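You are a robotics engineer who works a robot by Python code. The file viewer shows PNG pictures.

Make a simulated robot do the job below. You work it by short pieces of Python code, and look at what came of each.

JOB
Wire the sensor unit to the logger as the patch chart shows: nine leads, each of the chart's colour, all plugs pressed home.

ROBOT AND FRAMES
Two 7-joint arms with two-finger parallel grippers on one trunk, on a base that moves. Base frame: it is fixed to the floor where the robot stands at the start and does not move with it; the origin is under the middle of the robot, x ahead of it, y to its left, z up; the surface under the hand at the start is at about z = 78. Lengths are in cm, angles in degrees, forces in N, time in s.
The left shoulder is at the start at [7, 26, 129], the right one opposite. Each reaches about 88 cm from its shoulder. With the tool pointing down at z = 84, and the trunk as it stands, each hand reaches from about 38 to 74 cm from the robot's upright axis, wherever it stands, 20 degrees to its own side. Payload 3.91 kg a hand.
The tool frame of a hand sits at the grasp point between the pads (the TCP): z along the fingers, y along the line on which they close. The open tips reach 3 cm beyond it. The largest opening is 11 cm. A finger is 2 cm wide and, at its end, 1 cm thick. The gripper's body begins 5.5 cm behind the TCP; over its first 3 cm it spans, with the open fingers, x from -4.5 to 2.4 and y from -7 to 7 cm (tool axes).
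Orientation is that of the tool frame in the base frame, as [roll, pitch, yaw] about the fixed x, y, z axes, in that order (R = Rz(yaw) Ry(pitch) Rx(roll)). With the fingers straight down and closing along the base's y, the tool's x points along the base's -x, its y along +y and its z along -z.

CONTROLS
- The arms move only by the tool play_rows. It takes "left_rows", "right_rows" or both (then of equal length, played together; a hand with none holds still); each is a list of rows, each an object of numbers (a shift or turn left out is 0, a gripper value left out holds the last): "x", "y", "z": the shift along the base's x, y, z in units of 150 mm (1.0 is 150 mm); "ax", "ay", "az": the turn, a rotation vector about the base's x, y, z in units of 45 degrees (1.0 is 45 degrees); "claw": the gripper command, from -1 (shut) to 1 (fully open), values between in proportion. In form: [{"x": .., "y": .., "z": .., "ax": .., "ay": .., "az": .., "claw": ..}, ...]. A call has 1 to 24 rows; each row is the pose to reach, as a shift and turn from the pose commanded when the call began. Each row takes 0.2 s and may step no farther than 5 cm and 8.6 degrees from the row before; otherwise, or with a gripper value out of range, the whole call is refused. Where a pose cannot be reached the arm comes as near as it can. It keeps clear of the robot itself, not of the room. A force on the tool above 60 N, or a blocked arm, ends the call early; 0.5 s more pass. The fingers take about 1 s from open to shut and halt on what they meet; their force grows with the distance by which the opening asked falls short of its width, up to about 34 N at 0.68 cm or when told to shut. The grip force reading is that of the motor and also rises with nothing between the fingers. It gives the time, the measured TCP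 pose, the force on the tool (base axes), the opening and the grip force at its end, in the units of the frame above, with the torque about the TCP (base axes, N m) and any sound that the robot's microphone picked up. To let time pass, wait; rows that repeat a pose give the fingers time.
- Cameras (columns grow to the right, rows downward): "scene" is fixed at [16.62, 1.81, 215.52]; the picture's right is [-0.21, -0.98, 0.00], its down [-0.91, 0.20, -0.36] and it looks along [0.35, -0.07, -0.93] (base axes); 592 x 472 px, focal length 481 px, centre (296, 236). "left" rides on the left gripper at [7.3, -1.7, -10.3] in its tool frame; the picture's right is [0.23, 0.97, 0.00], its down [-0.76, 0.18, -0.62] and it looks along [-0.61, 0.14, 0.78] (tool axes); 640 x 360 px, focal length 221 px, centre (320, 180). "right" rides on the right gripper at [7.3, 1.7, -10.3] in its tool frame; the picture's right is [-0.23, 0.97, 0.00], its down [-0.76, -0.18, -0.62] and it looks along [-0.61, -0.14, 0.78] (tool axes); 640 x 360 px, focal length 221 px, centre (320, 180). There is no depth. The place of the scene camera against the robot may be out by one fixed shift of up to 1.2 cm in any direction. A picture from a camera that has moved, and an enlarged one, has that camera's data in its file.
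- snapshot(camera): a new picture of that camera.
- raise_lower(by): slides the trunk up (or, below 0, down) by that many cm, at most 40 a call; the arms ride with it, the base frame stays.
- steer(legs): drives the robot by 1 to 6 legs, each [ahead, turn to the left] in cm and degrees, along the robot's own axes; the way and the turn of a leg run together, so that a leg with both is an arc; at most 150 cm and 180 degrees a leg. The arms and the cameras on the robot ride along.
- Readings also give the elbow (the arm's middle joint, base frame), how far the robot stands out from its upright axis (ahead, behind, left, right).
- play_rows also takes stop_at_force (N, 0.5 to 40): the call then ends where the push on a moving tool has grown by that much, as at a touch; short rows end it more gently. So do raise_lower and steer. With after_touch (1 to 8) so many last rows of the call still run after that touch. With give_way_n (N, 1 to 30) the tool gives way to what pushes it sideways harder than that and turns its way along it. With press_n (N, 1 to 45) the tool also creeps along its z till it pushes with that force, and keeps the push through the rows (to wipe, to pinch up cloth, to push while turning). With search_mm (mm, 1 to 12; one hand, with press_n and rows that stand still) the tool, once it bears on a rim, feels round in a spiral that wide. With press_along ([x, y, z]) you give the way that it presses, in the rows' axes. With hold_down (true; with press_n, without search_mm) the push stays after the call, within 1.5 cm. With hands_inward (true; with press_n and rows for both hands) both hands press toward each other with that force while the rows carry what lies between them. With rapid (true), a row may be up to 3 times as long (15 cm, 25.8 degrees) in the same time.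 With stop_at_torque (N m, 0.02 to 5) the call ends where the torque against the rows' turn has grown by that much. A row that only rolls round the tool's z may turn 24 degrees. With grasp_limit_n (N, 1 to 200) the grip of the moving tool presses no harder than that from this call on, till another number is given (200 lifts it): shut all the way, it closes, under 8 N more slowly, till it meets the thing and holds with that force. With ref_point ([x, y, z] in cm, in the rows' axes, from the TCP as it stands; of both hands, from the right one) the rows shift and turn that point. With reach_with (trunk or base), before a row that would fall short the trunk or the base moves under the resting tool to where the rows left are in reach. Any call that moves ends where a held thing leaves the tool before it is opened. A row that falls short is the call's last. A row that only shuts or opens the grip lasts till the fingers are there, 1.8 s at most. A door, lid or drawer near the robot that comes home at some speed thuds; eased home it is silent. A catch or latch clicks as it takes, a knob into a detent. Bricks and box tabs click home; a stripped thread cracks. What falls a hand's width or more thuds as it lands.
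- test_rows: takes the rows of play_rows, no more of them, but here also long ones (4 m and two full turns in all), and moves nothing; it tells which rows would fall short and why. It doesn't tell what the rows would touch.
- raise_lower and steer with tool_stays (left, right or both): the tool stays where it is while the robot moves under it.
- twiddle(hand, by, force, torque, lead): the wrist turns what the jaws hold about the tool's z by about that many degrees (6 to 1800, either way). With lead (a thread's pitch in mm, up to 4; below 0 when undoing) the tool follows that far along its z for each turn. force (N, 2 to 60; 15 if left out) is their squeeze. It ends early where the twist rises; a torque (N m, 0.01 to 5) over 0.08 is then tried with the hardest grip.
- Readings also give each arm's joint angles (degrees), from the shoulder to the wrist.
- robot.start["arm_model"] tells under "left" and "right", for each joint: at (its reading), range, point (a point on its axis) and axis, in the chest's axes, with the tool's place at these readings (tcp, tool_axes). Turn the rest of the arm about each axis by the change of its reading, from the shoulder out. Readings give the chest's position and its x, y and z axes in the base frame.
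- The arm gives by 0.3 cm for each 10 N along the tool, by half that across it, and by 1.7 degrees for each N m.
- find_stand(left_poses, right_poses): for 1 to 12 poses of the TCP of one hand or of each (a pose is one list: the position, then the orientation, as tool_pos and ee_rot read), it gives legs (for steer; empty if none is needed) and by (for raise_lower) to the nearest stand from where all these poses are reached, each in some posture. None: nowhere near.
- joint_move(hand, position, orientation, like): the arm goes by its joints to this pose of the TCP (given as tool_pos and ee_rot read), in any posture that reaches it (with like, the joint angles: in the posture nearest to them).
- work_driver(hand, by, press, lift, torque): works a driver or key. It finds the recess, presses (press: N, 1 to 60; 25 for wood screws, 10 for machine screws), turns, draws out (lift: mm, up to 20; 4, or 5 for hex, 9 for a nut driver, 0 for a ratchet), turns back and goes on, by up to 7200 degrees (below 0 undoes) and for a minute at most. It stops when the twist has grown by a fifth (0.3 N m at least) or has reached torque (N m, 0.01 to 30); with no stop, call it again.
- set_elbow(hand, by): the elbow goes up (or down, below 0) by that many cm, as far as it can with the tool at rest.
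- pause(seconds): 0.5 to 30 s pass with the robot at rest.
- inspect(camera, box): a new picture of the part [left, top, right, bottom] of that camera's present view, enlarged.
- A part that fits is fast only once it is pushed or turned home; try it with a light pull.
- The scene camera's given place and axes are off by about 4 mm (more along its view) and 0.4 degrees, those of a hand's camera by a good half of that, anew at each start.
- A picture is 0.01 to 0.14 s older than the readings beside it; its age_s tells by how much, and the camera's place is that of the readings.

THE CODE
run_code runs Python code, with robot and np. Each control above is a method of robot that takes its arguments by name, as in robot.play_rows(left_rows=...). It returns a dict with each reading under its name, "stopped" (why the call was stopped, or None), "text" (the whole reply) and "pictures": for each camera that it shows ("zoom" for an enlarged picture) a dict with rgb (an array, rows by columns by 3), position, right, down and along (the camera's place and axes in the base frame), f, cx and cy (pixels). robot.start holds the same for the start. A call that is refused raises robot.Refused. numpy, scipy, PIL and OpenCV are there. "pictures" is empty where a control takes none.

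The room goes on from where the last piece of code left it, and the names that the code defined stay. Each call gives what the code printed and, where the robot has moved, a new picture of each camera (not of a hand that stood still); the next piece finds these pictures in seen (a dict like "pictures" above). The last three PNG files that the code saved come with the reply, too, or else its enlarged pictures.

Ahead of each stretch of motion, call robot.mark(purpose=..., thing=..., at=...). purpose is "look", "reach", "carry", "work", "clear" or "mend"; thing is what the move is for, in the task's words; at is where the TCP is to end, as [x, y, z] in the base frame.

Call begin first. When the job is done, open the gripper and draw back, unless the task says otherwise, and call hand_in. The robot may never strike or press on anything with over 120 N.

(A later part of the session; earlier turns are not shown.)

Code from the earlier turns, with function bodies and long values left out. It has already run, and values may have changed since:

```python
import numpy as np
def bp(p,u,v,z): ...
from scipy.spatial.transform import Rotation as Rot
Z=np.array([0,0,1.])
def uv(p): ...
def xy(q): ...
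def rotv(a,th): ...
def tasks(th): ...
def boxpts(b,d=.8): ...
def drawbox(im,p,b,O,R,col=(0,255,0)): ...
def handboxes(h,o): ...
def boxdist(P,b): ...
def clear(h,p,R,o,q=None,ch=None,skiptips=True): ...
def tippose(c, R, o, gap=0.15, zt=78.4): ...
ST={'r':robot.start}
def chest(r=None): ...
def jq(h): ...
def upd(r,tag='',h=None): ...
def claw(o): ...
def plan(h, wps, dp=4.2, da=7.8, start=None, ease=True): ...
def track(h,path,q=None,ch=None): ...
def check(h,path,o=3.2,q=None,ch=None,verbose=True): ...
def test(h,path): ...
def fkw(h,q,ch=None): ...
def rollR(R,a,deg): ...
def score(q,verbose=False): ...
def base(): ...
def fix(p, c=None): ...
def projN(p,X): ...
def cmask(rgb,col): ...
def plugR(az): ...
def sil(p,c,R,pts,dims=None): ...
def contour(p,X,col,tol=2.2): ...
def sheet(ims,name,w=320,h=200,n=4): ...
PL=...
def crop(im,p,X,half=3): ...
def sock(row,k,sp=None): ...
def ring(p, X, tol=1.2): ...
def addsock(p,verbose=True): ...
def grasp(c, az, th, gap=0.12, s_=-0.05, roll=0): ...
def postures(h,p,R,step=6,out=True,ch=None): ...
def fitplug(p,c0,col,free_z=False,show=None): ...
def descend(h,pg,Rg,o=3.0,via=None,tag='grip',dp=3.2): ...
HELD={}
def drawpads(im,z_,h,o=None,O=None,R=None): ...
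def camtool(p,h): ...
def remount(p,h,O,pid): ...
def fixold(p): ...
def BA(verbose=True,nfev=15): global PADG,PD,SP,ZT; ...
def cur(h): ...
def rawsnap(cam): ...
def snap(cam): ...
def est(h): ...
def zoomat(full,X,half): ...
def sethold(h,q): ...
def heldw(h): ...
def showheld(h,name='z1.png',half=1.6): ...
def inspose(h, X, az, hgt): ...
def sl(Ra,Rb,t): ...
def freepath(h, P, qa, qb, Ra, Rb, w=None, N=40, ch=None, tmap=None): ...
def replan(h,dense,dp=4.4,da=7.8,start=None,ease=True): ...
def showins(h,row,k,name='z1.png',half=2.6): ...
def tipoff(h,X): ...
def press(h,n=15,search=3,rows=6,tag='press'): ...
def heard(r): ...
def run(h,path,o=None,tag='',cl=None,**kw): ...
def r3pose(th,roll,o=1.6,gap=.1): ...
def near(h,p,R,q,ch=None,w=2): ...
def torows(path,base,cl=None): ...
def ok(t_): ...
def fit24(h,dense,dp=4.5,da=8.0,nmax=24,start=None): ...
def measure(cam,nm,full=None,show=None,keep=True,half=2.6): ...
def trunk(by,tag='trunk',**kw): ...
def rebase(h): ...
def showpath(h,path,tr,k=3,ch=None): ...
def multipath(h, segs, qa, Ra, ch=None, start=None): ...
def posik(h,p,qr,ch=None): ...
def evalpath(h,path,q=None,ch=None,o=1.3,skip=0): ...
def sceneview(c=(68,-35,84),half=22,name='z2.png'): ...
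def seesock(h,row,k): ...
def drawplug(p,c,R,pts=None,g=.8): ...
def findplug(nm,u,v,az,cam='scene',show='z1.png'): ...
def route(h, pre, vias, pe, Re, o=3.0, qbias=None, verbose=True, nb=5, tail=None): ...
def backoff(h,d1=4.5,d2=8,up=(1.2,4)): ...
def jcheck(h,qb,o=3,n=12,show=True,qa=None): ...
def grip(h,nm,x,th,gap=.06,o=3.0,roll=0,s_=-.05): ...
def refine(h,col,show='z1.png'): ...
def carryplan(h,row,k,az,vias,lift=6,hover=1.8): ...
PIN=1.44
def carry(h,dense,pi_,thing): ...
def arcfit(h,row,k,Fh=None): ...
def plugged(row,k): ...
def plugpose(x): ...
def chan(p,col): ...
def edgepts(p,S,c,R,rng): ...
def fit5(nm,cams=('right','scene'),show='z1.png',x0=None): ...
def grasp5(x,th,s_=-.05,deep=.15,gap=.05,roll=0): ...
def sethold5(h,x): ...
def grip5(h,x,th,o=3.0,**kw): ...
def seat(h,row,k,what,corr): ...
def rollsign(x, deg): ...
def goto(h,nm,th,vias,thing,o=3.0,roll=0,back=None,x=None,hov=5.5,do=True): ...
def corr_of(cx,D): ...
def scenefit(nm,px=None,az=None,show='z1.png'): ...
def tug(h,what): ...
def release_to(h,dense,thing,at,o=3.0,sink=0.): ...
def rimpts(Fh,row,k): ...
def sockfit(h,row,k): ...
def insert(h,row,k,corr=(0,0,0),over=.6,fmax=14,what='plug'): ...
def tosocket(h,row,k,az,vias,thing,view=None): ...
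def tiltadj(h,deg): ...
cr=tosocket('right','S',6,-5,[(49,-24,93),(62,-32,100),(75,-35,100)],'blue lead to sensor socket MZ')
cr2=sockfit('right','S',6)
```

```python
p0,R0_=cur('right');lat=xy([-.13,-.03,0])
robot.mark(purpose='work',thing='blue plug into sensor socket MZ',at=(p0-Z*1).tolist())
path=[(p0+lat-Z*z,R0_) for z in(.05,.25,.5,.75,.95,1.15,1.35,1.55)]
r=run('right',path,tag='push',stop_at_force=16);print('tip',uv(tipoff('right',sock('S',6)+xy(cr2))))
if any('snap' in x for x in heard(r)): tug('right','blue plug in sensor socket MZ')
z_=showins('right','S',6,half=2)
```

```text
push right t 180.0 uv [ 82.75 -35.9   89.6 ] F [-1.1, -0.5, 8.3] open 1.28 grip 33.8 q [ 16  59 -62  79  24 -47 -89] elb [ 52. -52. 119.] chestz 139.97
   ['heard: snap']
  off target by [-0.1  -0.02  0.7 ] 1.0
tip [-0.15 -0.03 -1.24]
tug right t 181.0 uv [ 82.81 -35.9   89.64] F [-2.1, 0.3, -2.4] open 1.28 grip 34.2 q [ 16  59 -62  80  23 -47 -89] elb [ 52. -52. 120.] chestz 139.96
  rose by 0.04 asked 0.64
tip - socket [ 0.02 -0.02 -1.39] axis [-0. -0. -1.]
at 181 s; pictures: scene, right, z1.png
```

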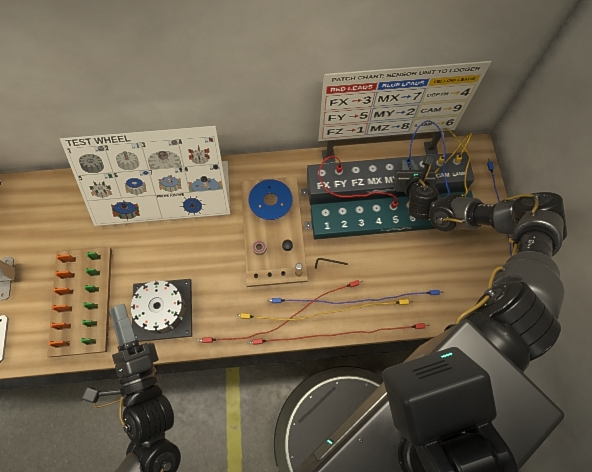

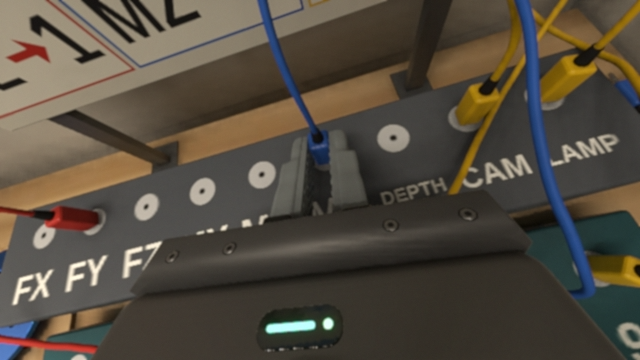

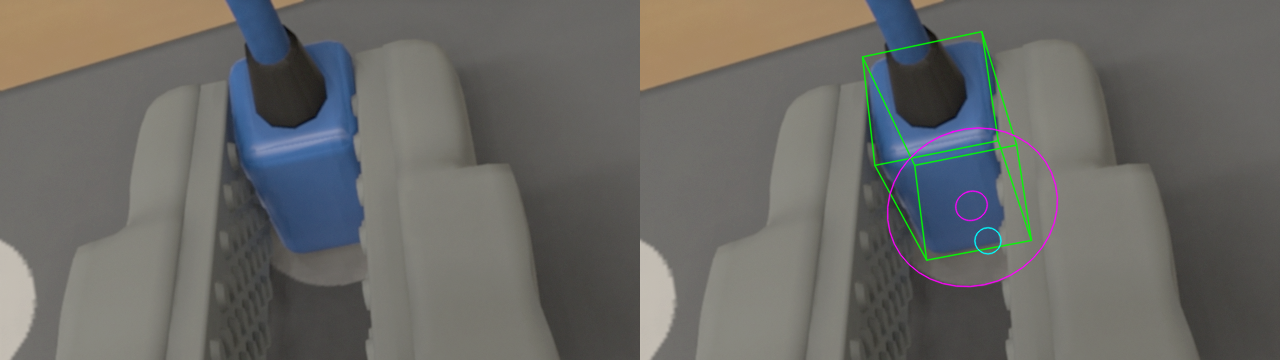

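```python
def blend(c): return .5*(np.array(c)-[.1,0,-.08])+[.02,.01,0]
def tosocket(h,row,k,az,vias,thing,view=None):
    dense,pi_,Ri=carryplan(h,row,k,az,vias);r=carry(h,dense,pi_,thing)
    q=uv(sock(row,k));sceneview(view or (q[0]-6,q[1],84),24);c=sockfit(h,row,k);showins(h,row,k);return blend(c)
r=goto('right','Y2l',25,[(62,-24,100),(48,-1,95)],'last yellow lead, left plug',o=2.8)
if r: plugged('S',6);x=fit5('Y2l');sceneview((76,-36,86),22)
```

```text
grasp clear (np.float64(3.177646058034938), 'table')
turn cost 48 rows 20 margin 1 err 0.0 elbow v -57 z 104 clear 5.1 strip [  5 -22 -15  84  25 -71 -54]
joint cost 33 rows 21 margin 10 err 0.0 elbow v -58 z 102 clear 5.1 strip [ 10  -7 -25  85 -17 -72  -1]
joint cost 32 rows 21 margin 10 err 0.0 elbow v -58 z 103 clear 5.1 strip [ 13  -4 -28  84 -27 -70  13]
joint cost 31 rows 21 margin 10 err 0.0 elbow v -58 z 104 clear 5.1 strip [ 17   0 -34  83 -36 -68  29]
joint cost 31 rows 21 margin 10 err 0.0 elbow v -58 z 105 clear 5.1 strip [ 22   4 -41  82 -42 -64  42]
joint cost 30 rows 21 margin 10 err 0.0 elbow v -58 z 107 clear 5.1 strip [ 26   7 -48  82 -46 -60  53]
test: every row is in reach
test: every row is in reach
next right t 186.1 uv [45.3  14.79 86.99] F [-0.4, 0.7, -0.1] open 2.79 grip 0.1 q [ 26   6 -46  81 -47 -61  51] elb [ 43. -22. 107.] chestz 140.13
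Y2l u v az pitch roll [45.24 16.09 79.23  0.73  0.18] z 0.68 scene off [ 0.12 -0.01] res [np.float64(0.008), np.float64(0.013)] [45, 12]
at 186 s; pictures: scene, right, z1.png, z2.png
```

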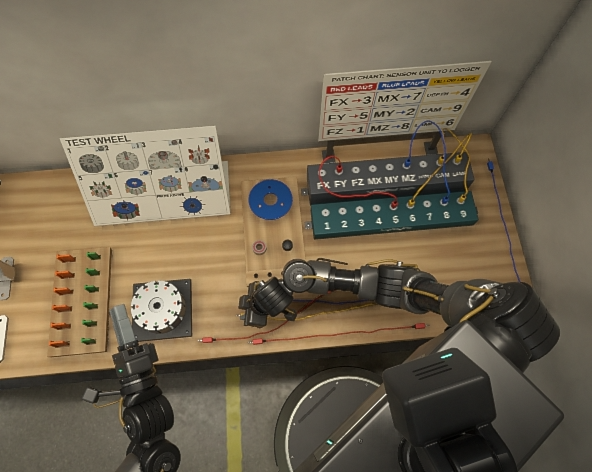

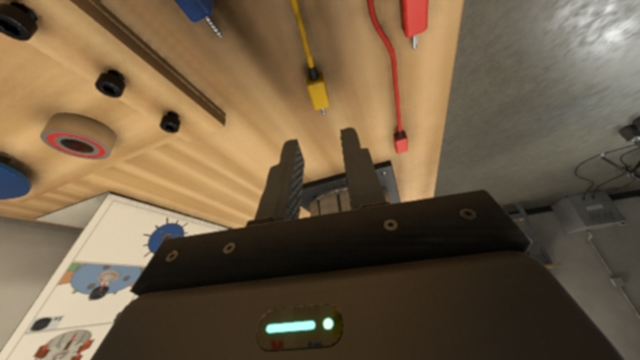

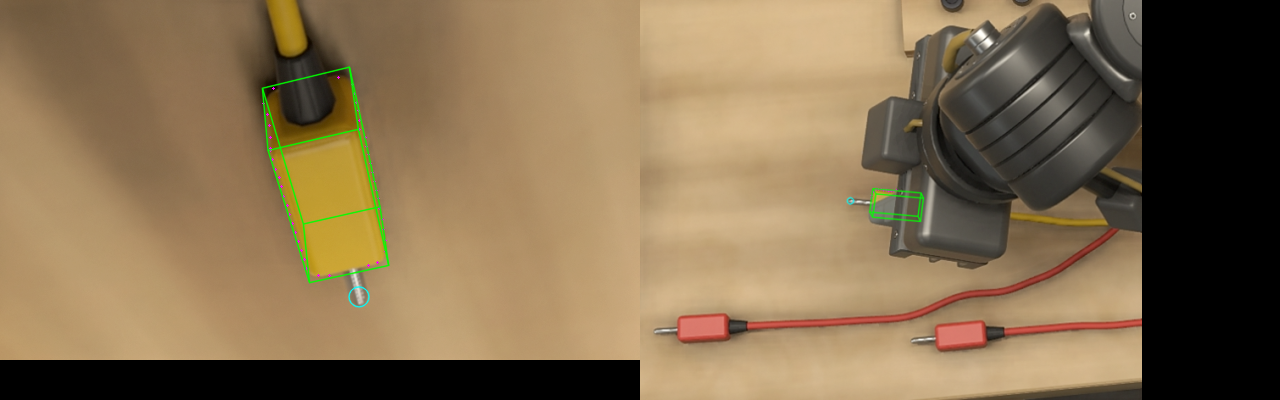

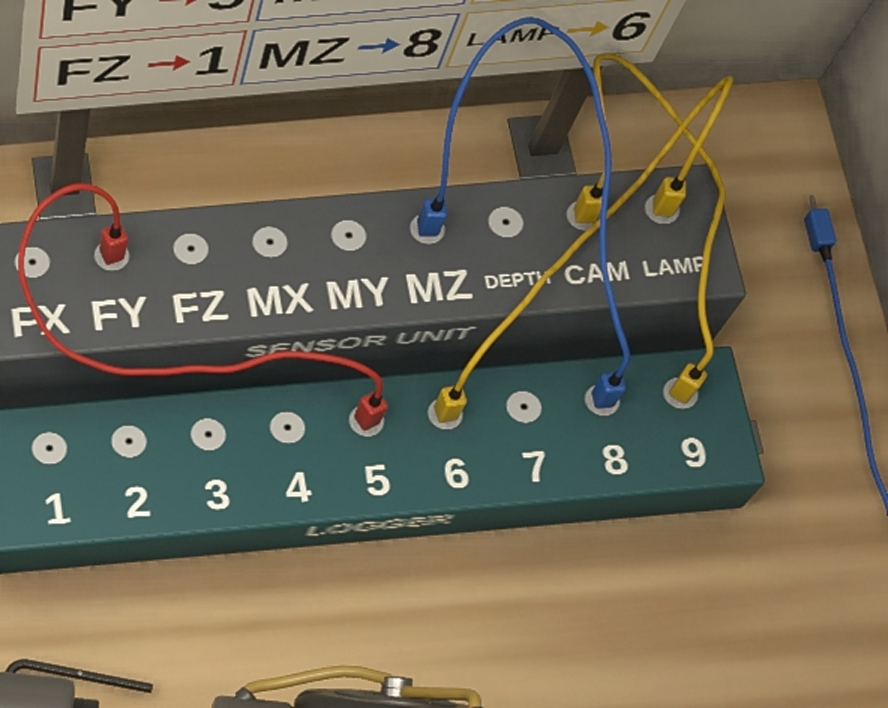

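```python
x[3]=0;x[4]=0;r=grip5('right',x,25,o=2.8);assert 1.2<r['right_opening']<1.45
zh=refine('right','Y',show='z3.png')
cr=tosocket('right','L',4,12,[(45,11,95),(47,-6,103),(57,-21,100)],'yellow lead to logger socket 4',view=(60,-24,82));print(cr)
```

```text
rows 4 clear 3.2 table @3 ikerr 0.00 margins [ 92  30  92  64  42  56 123] qend [ 26   7 -55  71 -31 -51  44] elbow end [ 43. -22. 107.] min v -22.0 min z 107.0
test: every row is in reach
grip right t 188.1 uv [45.   14.79 81.51] F [-0.7, 0.2, 0.0] open 1.29 grip 34.3 q [ 26   6 -55  72 -32 -52  44] elb [ 43. -22. 107.] chestz 140.13
held c [-0.06  0.    3.  ] tilt 24.9
edges [(1, -0.35, np.float64(0.0)), (1, -0.25, np.float64(0.0)), (1, 0.25, np.float64(0.0)), (1, 0.35, np.float64(-0.13)), (-1, 0.42, np.float64(0.01))]
shift along -0.01 up -0.01 (size -0.00) c [-0.05  0.    3.01]
seat clear (np.float64(0.4153913297021603), 'logger') [ 71.07 -26.31  88.47]
turn cost 98 rows 20 margin 1 err 2.5 elbow v -49 z 102 clear 2.4 pL5 [  59   29 -146   87  -83  -97   62]
joint cost 38 rows 24 margin 7 err 0.0 elbow v -59 z 107 clear 2.4 pL5 [   1   48  -58   91   54  -36 -126]
joint cost 38 rows 25 margin 7 err 0.0 elbow v -59 z 107 clear 2.4 pL5 [   0   47  -55   91   52  -35 -128]
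joint cost 38 rows 25 margin 7 err 0.0 elbow v -58 z 107 clear 2.4 pL5 [  -2   46  -52   91   51  -34 -129]
joint cost 38 rows 26 margin 8 err 0.0 elbow v -58 z 107 clear 2.4 pL5 [  -3   46  -50   92   50  -33 -130]
rows 24 clear 2.4 pL5 @23 ikerr 0.00 margins [50 30 81  8 27 59 43] qend [  -2   46  -52   91   51  -34 -129] elbow end [ 43. -52. 112.] min v -58.0 min z 107.0
test: every row is in reach
carry right t 193.3 uv [ 71.09 -26.22  88.51] F [-1.0, 0.4, -0.2] open 1.29 grip 34.0 q [  -3   45  -49   92   50  -33 -130] elb [ 42. -52. 112.] chestz 140.18
  socket L4 seen - model [ 0.15  0.01 -0.25  1.1 ] from [(2, 50), (3, 34), (4, 25), (5, 34), (6, 35)]
tip - socket [-0.02  0.06  1.86] axis [ 0.01  0.   -1.  ]
[ 0.04  0.01 -0.08]
at 193 s; pictures: scene, right, z3.png, z2.png, z1.png
```

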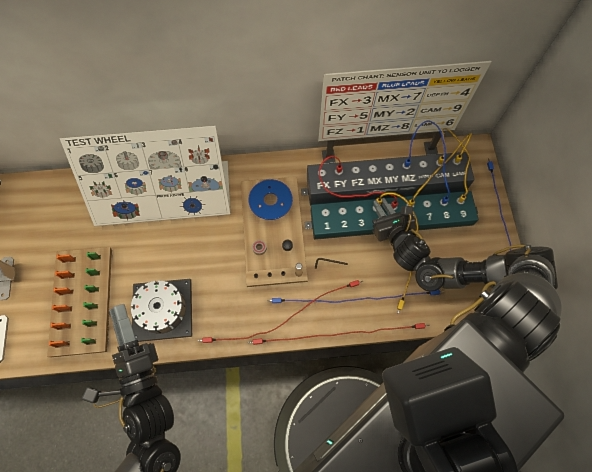

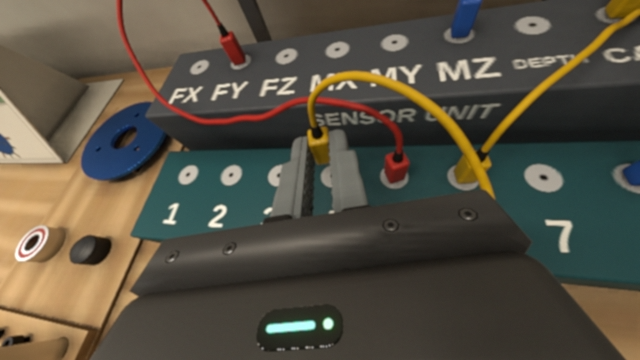

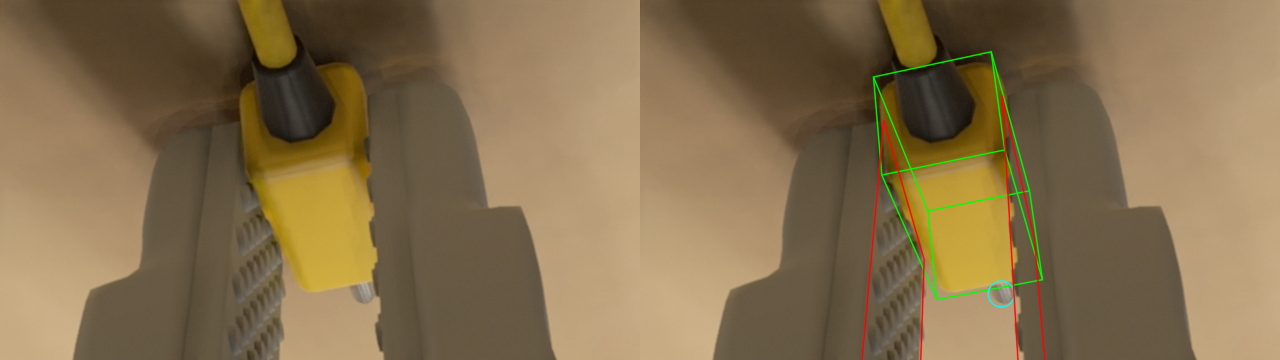

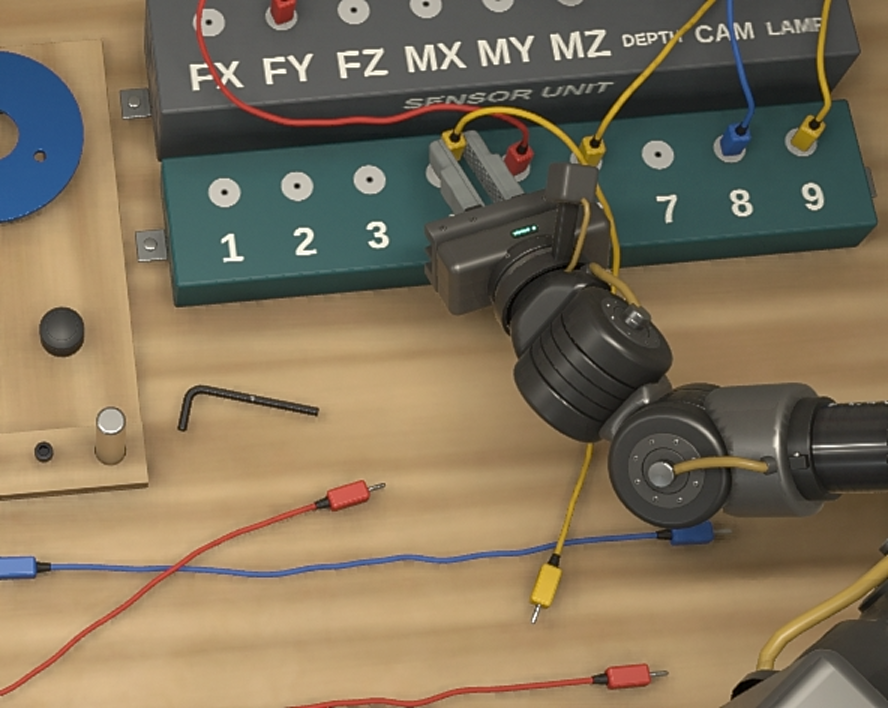

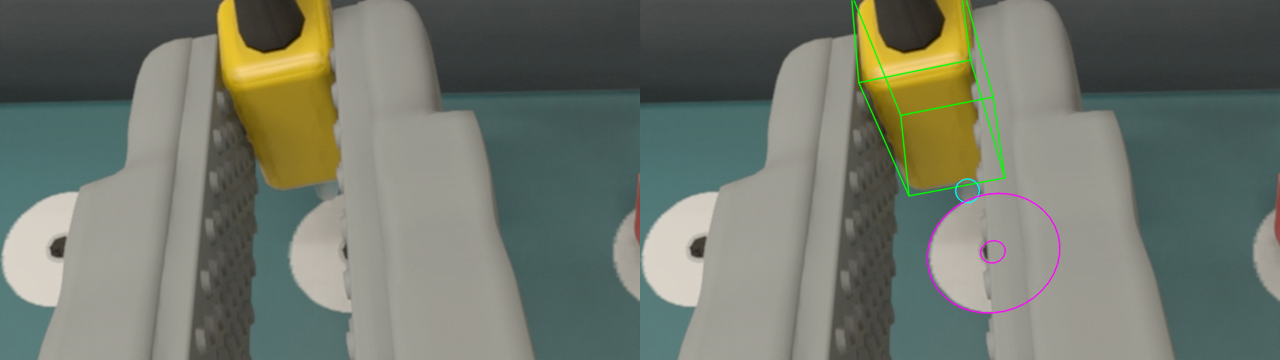

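```python
done=seat('right','L',4,'yellow plug',cr)
def scene5(nm,px,az):
    g=uv(bp(fix(snap('scene')),*px,79));PL[nm]=(g[0],g[1],az);x=measure('scene',nm,keep=False,half=3)
    x=fit5(nm,cams=('scene',),x0=[x[0],x[1],x[2],0,0]);PL[nm]=tuple(x[:3]);x[4]=0;x[3]=max(0,x[3]);return x
x=scene5('Y2r',(401,306),160)
```

```text
insert right t 196.3 uv [ 71.08 -26.33  85.23] F [-1.3, -3.4, 13.4] open 1.29 grip 33.6 q [  -2   41  -50   83   49  -27 -127] elb [ 42. -50. 110.] chestz 140.19
   ['heard: snap']
  off target by [-0.06  0.02  0.74] 1.2
tip [-0.05 -0.06 -1.27] torque [-0.09, -0.18, -0.05]
tug right t 197.3 uv [ 71.   -26.41  85.35] F [0.2, -2.7, -3.3] open 1.29 grip 33.9 q [  -2   42  -50   84   48  -29 -128] elb [ 42. -50. 110.] chestz 140.05
  rose by 0.14 asked 0.91
plug scene [ 44.38 -28.78 152.65] med res 0.033
Y2r u v az pitch roll [ 44.35 -28.77 151.56  -1.05  -4.64] z 0.72 scene off [-0. -0.] res [np.float64(0.012)] [45]
at 197 s; pictures: scene, right, z1.png
```

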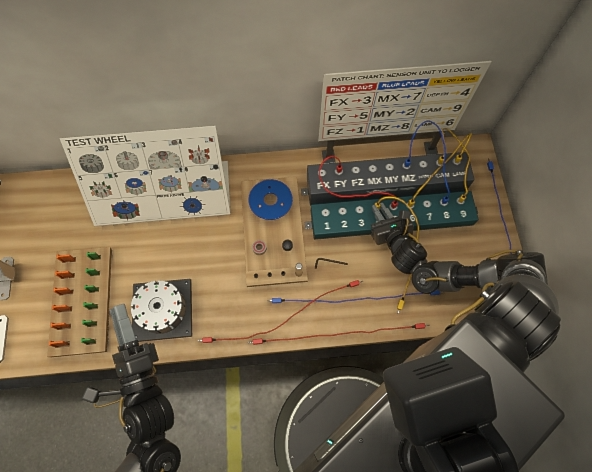

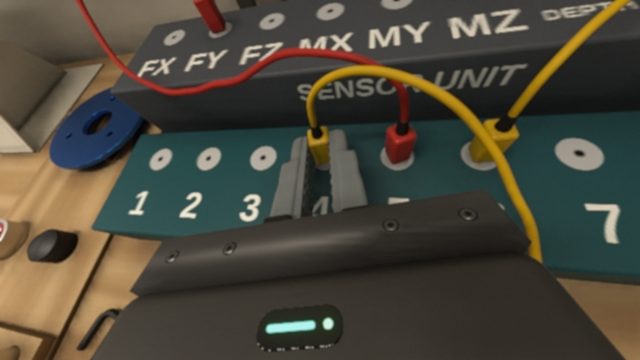

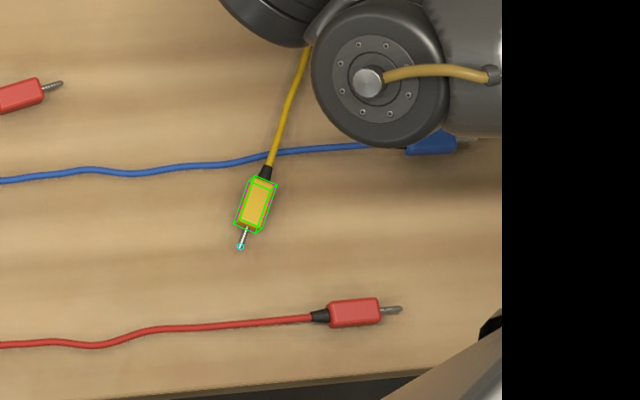

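```python
r=goto('right','Y2r',30,[(53,-29,92)],'yellow lead, free plug',o=2.8,x=x)
if r: plugged('L',4);x=fit5('Y2r',x0=x)
```

```text
grasp clear (np.float64(2.998245270634257), 'table')
turn cost 19 rows 17 margin 17 err 0.0 elbow v -59 z 111 clear 6.8 wall [  4  61 -41 105 -66  -7  -7]
joint cost 24 rows 20 margin 20 err 0.0 elbow v -61 z 111 clear 4.3 wall [ 13  65 -57 106 -57  -5  -4]
test: every row is in reach
test: every row is in reach
next right t 202.2 uv [ 45.73 -29.49  87.06] F [0.2, 0.7, 0.1] open 2.78 grip 0.1 q [  7  63 -47 106 -62  -7  -5] elb [ 51. -55. 121.] chestz 140.26
Y2r u v az pitch roll [ 44.49 -28.97 151.46   0.    -3.29] z 0.69 scene off [-0.09  0.16] res [np.float64(0.013), np.float64(0.022)] [44, 42]
at 202 s; pictures: scene, right, z1.png
```

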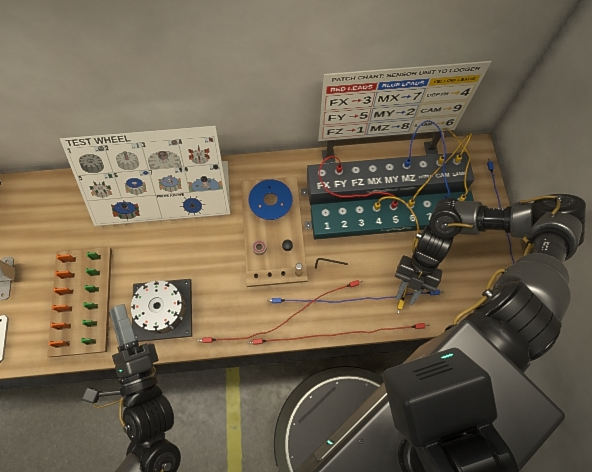

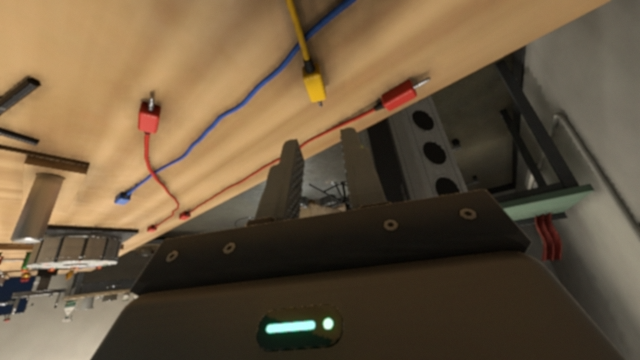

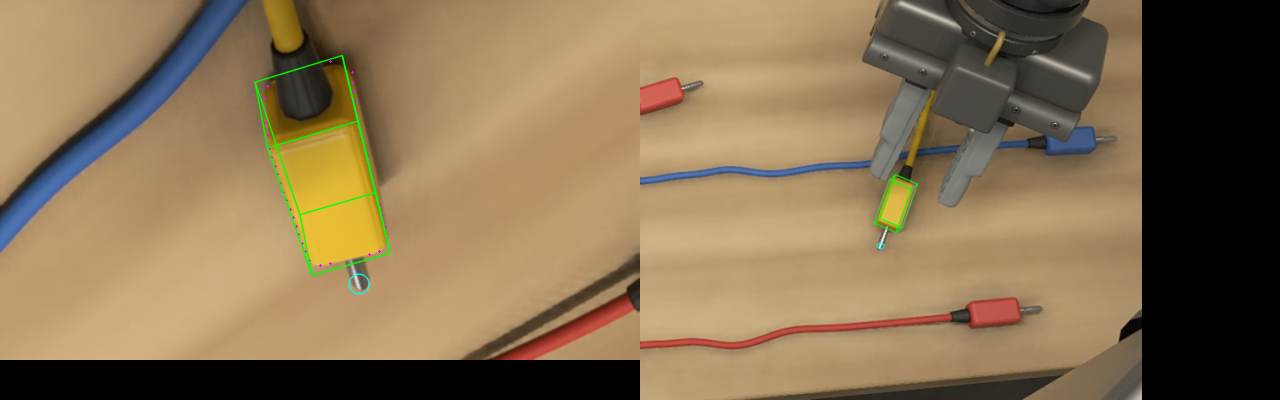

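```python
x[3]=0;x[4]=0;r=grip5('right',x,30,o=2.8);assert 1.2<r['right_opening']<1.45
zh=refine('right','Y',show='z3.png')
cr=tosocket('right','S',7,-6,[(49,-31,93),(62,-37,100),(74,-40,99)],'yellow lead to sensor socket DEPTH');print(cr)
```

```text
rows 4 clear 3.0 table @3 ikerr 0.01 margins [ 73  80  98  41  22 109 157] qend [  7  57 -49  93 -59  -6 -15] elbow end [ 49. -53. 118.] min v -55.0 min z 118.0
test: every row is in reach
grip right t 204.1 uv [ 45.85 -29.79  81.22] F [-0.6, -0.1, -0.3] open 1.3 grip 34.2 q [  7  57 -50  93 -59  -6 -14] elb [ 49. -53. 118.] chestz 140.26
held c [-0.12  0.    2.94] tilt 29.8
edges [(1, -0.35, np.float64(0.05)), (1, -0.25, np.float64(0.05)), (1, 0.25, np.float64(0.07)), (1, 0.35, np.float64(-0.13)), (-1, 0.42, np.float64(-0.06))]
shift along 0.03 up 0.04 (size -0.01) c [-0.16  0.    2.92]
seat clear (np.float64(0.5050243339034779), 'sensor') [ 82.75 -41.04  92.75]
turn cost 19 rows 15 margin 13 err 0.0 elbow v -60 z 119 clear 2.6 pS6 [  7  65 -53  84  26 -45 -90]
joint cost 20 rows 17 margin 19 err 0.0 elbow v -61 z 119 clear 2.6 pS6 [  3  63 -48  84  26 -44 -93]
joint cost 19 rows 16 margin 19 err 0.0 elbow v -61 z 119 clear 2.6 pS6 [  4  63 -49  84  26 -44 -93]
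joint cost 19 rows 16 margin 18 err 0.0 elbow v -61 z 119 clear 2.6 pS6 [  4  64 -50  84  26 -44 -92]
joint cost 23 rows 21 margin 20 err 0.0 elbow v -61 z 119 clear 2.6 pS6 [  2  63 -46  84  25 -44 -94]
joint cost 19 rows 16 margin 18 err 0.0 elbow v -61 z 119 clear 2.6 pS6 [  5  64 -51  84  26 -45 -92]
rows 16 clear 2.6 pS6 @14 ikerr 0.01 margins [59 51 97 18 24 70 80] qend [  4  64 -50  84  26 -44 -92] elbow end [ 50. -56. 122.] min v -61.0 min z 119.0
test: every row is in reach
carry right t 207.8 uv [ 82.7  -41.06  92.66] F [0.2, 0.5, -0.7] open 1.3 grip 33.6 q [  5  64 -51  84  27 -44 -92] elb [ 50. -56. 122.] chestz 140.26
  socket S7 seen - model [ 0.22  0.05 -0.14  1.09] from [(5, 40), (7, 22), (8, 28), (9, 36)]
tip - socket [0.01 0.03 1.73] axis [ 0.01  0.01 -1.  ]
[ 0.08  0.04 -0.03]
at 208 s; pictures: scene, right, z3.png, z2.png, z1.png
```

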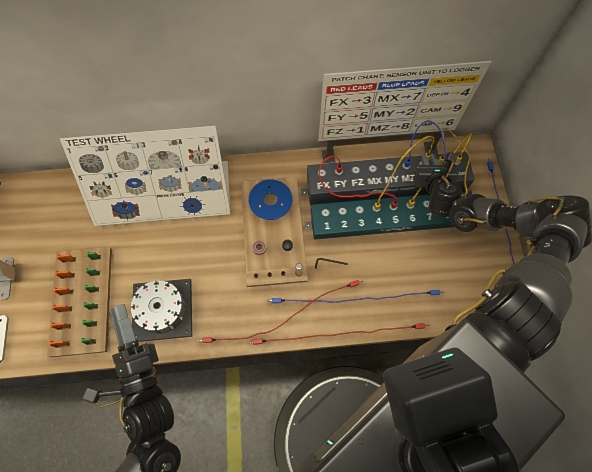

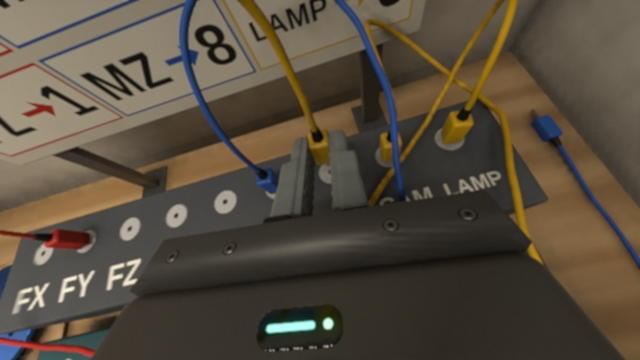

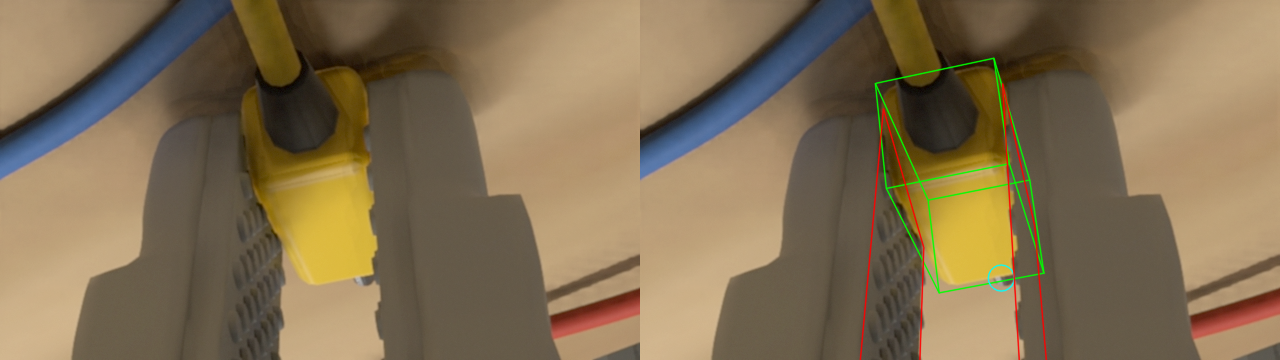

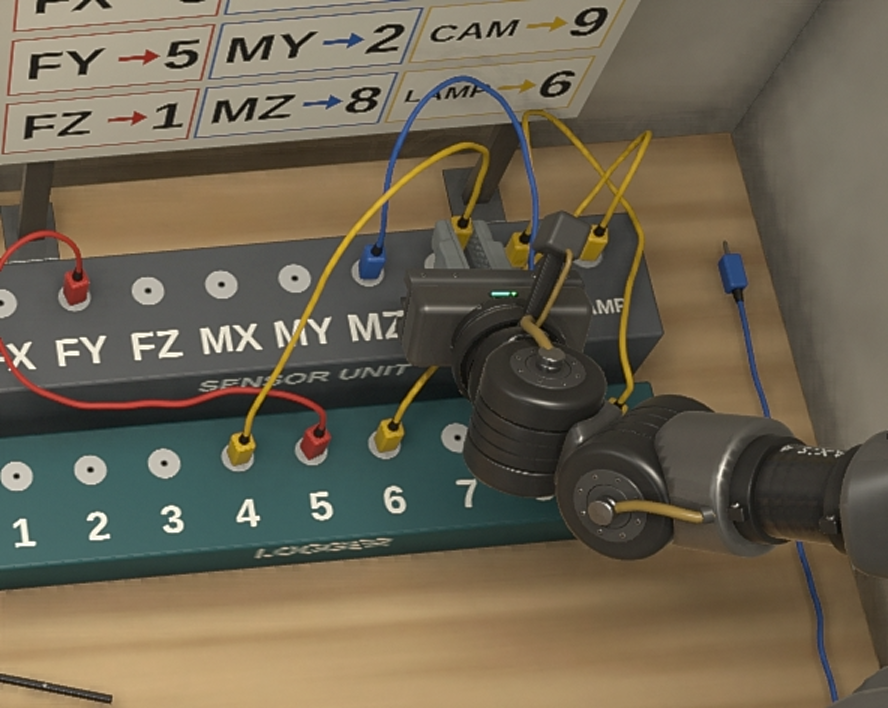

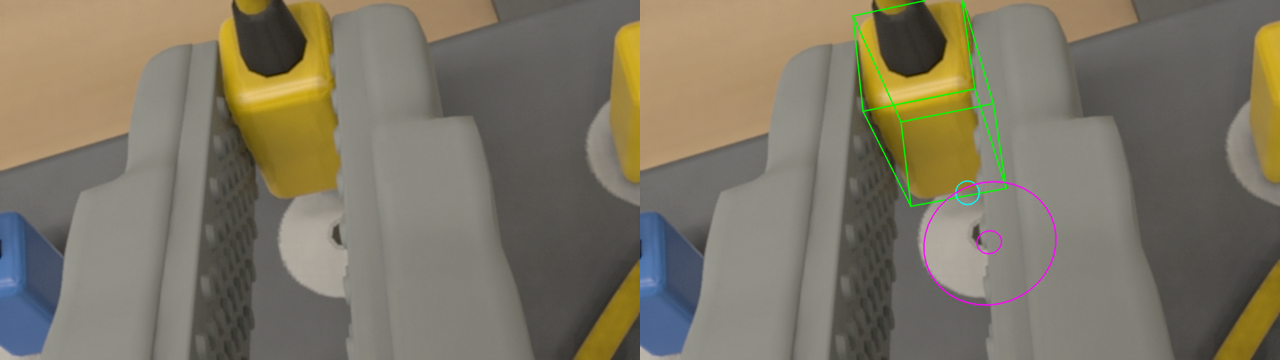

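```python
done=seat('right','S',7,'yellow plug',cr)
c_,Rc=chest()
for dz in(-8,-11,-14):
    for th in(22,30):
        pg,Rg=grasp5(np.r_[PL['B3f'],0,0],th);ch=(c_+Z*dz,Rc);ps_=postures('right',pg,Rg,6,out=False,ch=ch)
        print(dz,th,[(np.round(o[0]).astype(int).tolist(),np.round(o[1]).tolist(),round(o[2]),round(clear('right',pg,Rg,2.6,o[0],ch)[0],1)) for o in ps_[:3]])
# B3n first: try the carry on paper
pg,Rg=grasp5(np.r_[PL['B3n'],0,0],25);q0=postures('right',pg,Rg,4)[0][0];HB=HELD['right']
pi_,Ri=inspose('right',sock('L',2),20,PIN+1.8);qe=postures('right',pi_,Ri,4)[0][0];print(np.round(q0),np.round(qe))
for vias in([(40,-63,96),(39,-58,112),(44,-45,111),(55,-25,101)],[(40,-63,93),(36,-58,103),(42,-42,100),(52,-22,96)]):
    d=freepath('right',[pg]+[xy(v) for v in vias]+[pi_],q0,qe,Rg,Ri,N=50)[0];path=replan('right',d,start=(pg,Rg));e=evalpath('right',path,q=q0);print(len(path),np.round(e[:4],1))
    f=np.array(PL['B3f'][:2])
    for p,R in path:
        q=uv(p+R[:,2]*3);L=min(38.7,np.sqrt(max(44.**2-(q[2]-78.8)**2,1)));dd=np.linalg.norm(f-q[:2])
        if dd>L: f=q[:2]+(f-q[:2])*L/dd
    print('free plug ends near',f)
```

```text
insert right t 210.9 uv [ 82.68 -41.03  89.59] F [-0.7, 0.1, 11.7] open 1.3 grip 34.3 q [  6  59 -52  76  29 -40 -93] elb [ 49. -54. 119.] chestz 140.18
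   ['heard: snap']
  off target by [-0.13  0.01  0.64] 1.2
tip [-0.08 -0.06 -1.28] torque [-0.03, -0.2, -0.03]
tug right t 211.9 uv [ 82.6  -41.07  89.68] F [-0.5, -0.9, -1.8] open 1.3 grip 34.3 q [  6  60 -52  78  28 -41 -93] elb [ 49. -54. 119.] chestz 140.2
  rose by 0.07 asked 0.82
-8 22 []
-8 30 [([32, 67, -101, 27, 1, 23, 128], [55.0, -53.0, 117.0], 25, np.float64(2.3)), ([27, 43, 85, 27, -1, -52, -52], [53.0, -47.0, 109.0], 25, np.float64(2.3)), ([28, 43, 87, 27, 3, -52, -58], [54.0, -47.0, 110.0], 25, np.float64(2.3))]
-11 22 [([27, 46, 71, 27, -2, -61, -40], [54.0, -48.0, 108.0], 25, np.float64(2.3)), ([47, 68, -121, 27, -3, 31, 134], [56.0, -53.0, 117.0], 25, np.float64(2.3)), ([29, 46, 73, 27, 3, -61, -46], [55.0, -48.0, 108.0], 25, np.float64(2.3))]
-11 30 [([27, 39, 84, 39, 0, -61, -52], [53.0, -45.0, 105.0], 37, np.float64(2.3)), ([41, 74, -108, 39, 0, 18, 128], [55.0, -56.0, 119.0], 37, np.float64(2.3)), ([26, 39, 82, 39, -4, -61, -46], [53.0, -46.0, 105.0], 37, np.float64(2.3))]
-14 22 [([27, 43, 72, 38, -1, -69, -40], [54.0, -47.0, 104.0], 36, np.float64(2.3)), ([29, 43, 72, 38, 4, -69, -46], [55.0, -46.0, 104.0], 36, np.float64(2.3)), ([26, 44, 71, 38, -7, -69, -34], [54.0, -47.0, 104.0], 36, np.float64(2.3))]
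-14 30 [([28, 38, 82, 47, 2, -68, -52], [54.0, -44.0, 102.0], 45, np.float64(2.3)), ([27, 38, 81, 47, -3, -68, -46], [53.0, -45.0, 101.0], 45, np.float64(2.3)), ([30, 38, 83, 47, 7, -67, -58], [54.0, -44.0, 102.0], 45, np.float64(2.3))]
[ -1.  77. -86.  75. -23.  17. -56.] [  11.   43.  -60.   92.   41.  -41. -128.]
24 [  1.5   0.  -62.7 114.7]
free plug ends near [ 66.86 -53.39]
22 [ 12.6   0.  -62.1 113.5]
free plug ends near [ 66.61 -53.34]
at 212 s; pictures: scene, right
```

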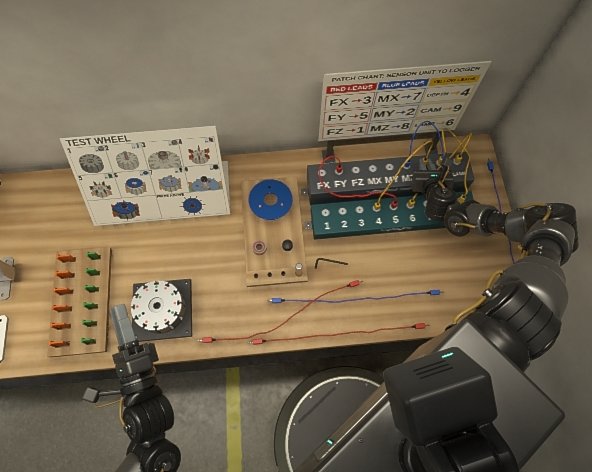

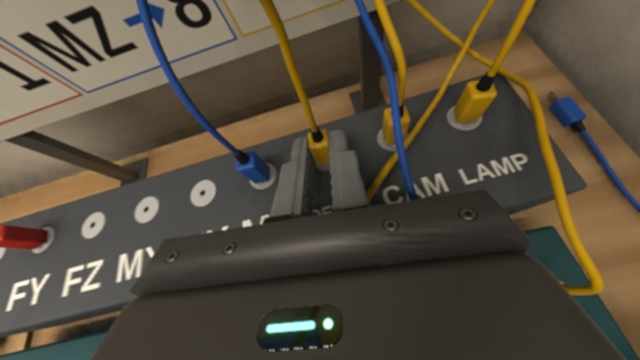

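```python
r=goto('right','R2l',32,[(64,-28,101),(47,2,97),(41,18,92)],'red lead, left plug',o=2.8)
if r: plugged('S',7);x=fit5('R2l');sceneview((76,-32,86),22)
```

```text
grasp clear (np.float64(2.3248295526457254), 'hub')
turn cost 50 rows 22 margin 1 err 0.0 elbow v -59 z 106 clear 2.4 hub [ 13 -22 -23  66   1 -59 -28]
joint cost 35 rows 23 margin 10 err 0.0 elbow v -60 z 105 clear 2.4 hub [ 23 -10 -43  65 -21 -54  15]
joint cost 35 rows 23 margin 11 err 0.0 elbow v -60 z 105 clear 2.4 hub [ 26  -8 -47  65 -24 -53  22]
joint cost 34 rows 23 margin 11 err 0.0 elbow v -60 z 106 clear 2.4 hub [ 28  -6 -52  64 -26 -51  29]
joint cost 35 rows 24 margin 11 err 0.0 elbow v -60 z 107 clear 2.4 hub [ 31  -5 -56  64 -28 -49  35]
joint cost 34 rows 24 margin 12 err 0.0 elbow v -60 z 108 clear 2.4 hub [ 33  -4 -60  64 -29 -47  41]
test: every row is in reach
test: every row is in reach
next right t 217.2 uv [39.5  25.37 86.76] F [0.8, 0.6, 0.5] open 2.77 grip 0.0 q [ 33  -4 -60  64 -30 -47  41] elb [ 42. -14. 110.] chestz 140.02
R2l u v az pitch roll [39.48 27.07 87.35 -1.58 -0.64] z 0.7 scene off [ 0.06 -0.02] res [np.float64(0.012), np.float64(0.011)] [44, 16]
at 217 s; pictures: scene, right, z1.png, z2.png
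```

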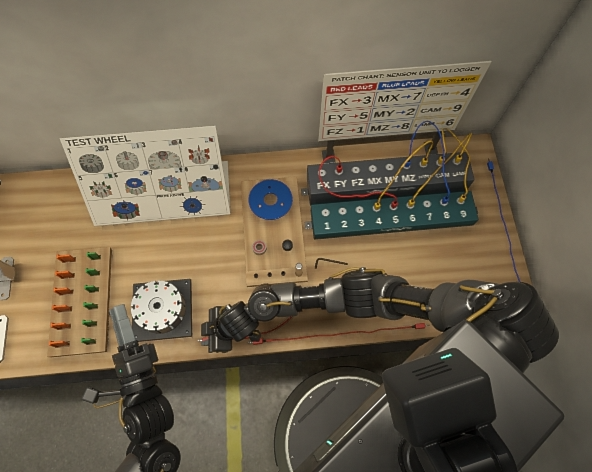

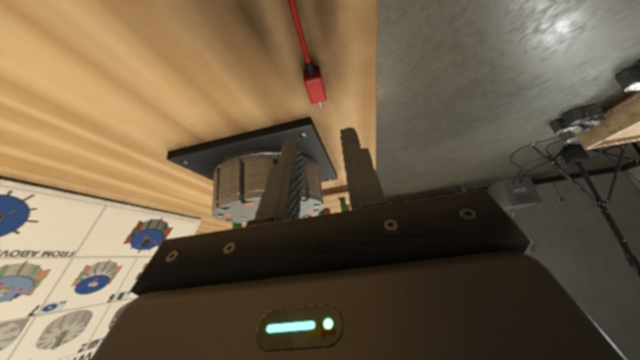

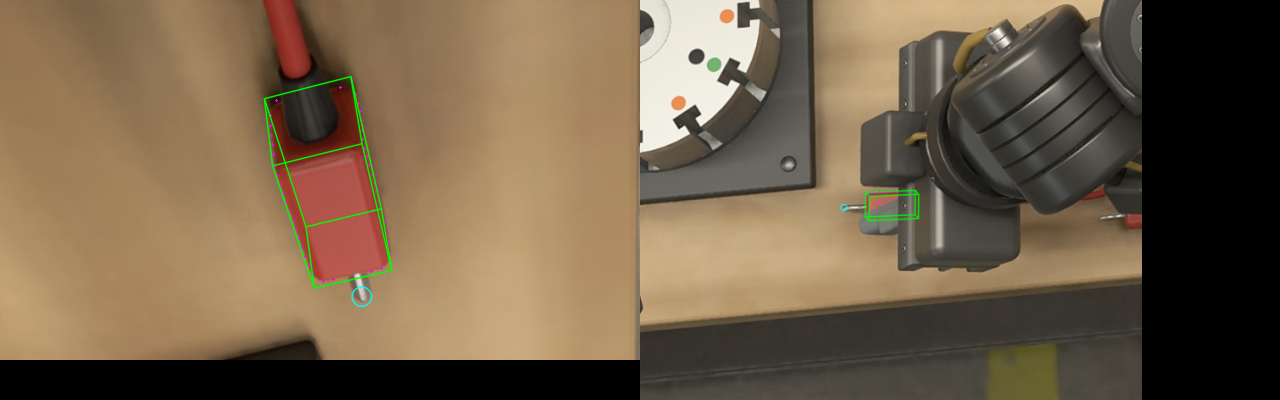

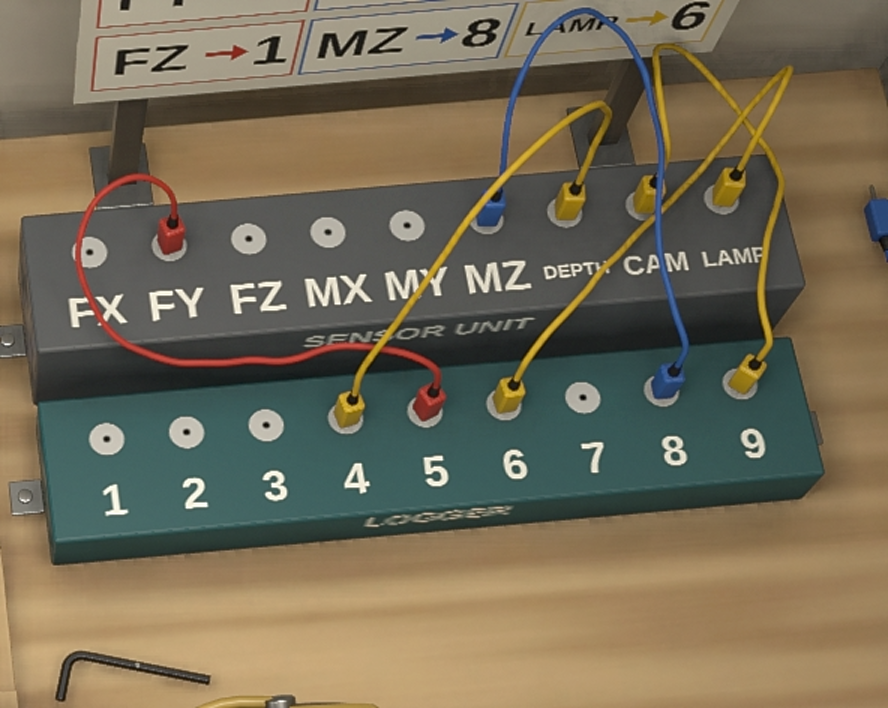

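```python
x[3]=0;x[4]=0;r=grip5('right',x,30,o=2.8);assert 1.2<r['right_opening']<1.45
zh=refine('right','R',show='z3.png')
cr=tosocket('right','L',3,12,[(41,19,96),(46,0,106),(54,-20,106),(62,-27,98)],'red lead to logger socket 3',view=(60,-20,82));print(cr)
```

```text
rows 4 clear 2.2 hub @1 ikerr 0.00 margins [ 99  15  83  47  56  69 132] qend [ 34  -8 -64  49 -23 -39  37] elbow end [ 40. -12. 110.] min v -14.0 min z 109.0
test: every row is in reach
grip right t 219.3 uv [39.36 25.53 81.21] F [0.0, -0.5, 0.7] open 1.3 grip 33.9 q [ 33  -8 -64  49 -22 -39  36] elb [ 40. -12. 110.] chestz 140.02
held c [-0.11  0.    2.89] tilt 29.9
edges [(1, -0.35, np.float64(0.11)), (1, -0.25, np.float64(0.11)), (1, 0.25, np.float64(0.12)), (1, 0.35, np.float64(-0.17)), (-1, 0.42, np.float64(-0.15))]
shift along 0.07 up 0.10 (size -0.02) c [-0.21  0.    2.83]
seat clear (np.float64(0.5114485470765828), 'logger') [ 71.42 -21.05  88.76]
turn cost 102 rows 22 margin 1 err 3.4 elbow v -52 z 105 clear 1.7 pL4 [  68   25 -146   91  -72  -83   47]
joint cost 108 rows 24 margin 1 err 0.2 elbow v -63 z 107 clear 1.8 pL4 [  -7   31  -25   95   34  -36 -146]
joint cost 54 rows 25 margin 1 err 0.0 elbow v -62 z 109 clear 1.8 pL4 [  -1   39  -41   94   41  -40 -137]
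joint cost 102 rows 24 margin 1 err 1.2 elbow v -62 z 108 clear 2.0 pL4 [  -4   36  -35   94   39  -38 -140]
joint cost 101 rows 25 margin 1 err 1.5 elbow v -60 z 109 clear 1.8 pL4 [   2   42  -49   94   45  -42 -133]
joint cost 50 rows 28 margin 2 err 0.0 elbow v -57 z 109 clear 1.8 pL4 [   7   45  -58   93   48  -44 -128]
rows 24 clear 1.6 pL4 @22 ikerr 0.01 margins [50 17 71  2  5 71 45] qend [   7   45  -59   93   48  -44 -127] elbow end [ 46. -49. 112.] min v -57.0 min z 109.0
test: every row is in reach
carry right t 224.6 uv [ 71.41 -20.98  88.66] F [-1.1, 0.1, 0.4] open 1.29 grip 34.4 q [   1   41  -47   94   44  -41 -134] elb [ 43. -49. 110.] chestz 140.01
  socket L3 seen - model [ 0.1   0.12 -0.11  1.11] from [(1, 35), (2, 32), (3, 23), (4, 31), (5, 33)]
tip - socket [-0.08 -0.01  1.78] axis [ 0. -0. -1.]
[ 0.02  0.07 -0.02]
at 225 s; pictures: scene, right, z3.png, z2.png, z1.png
```

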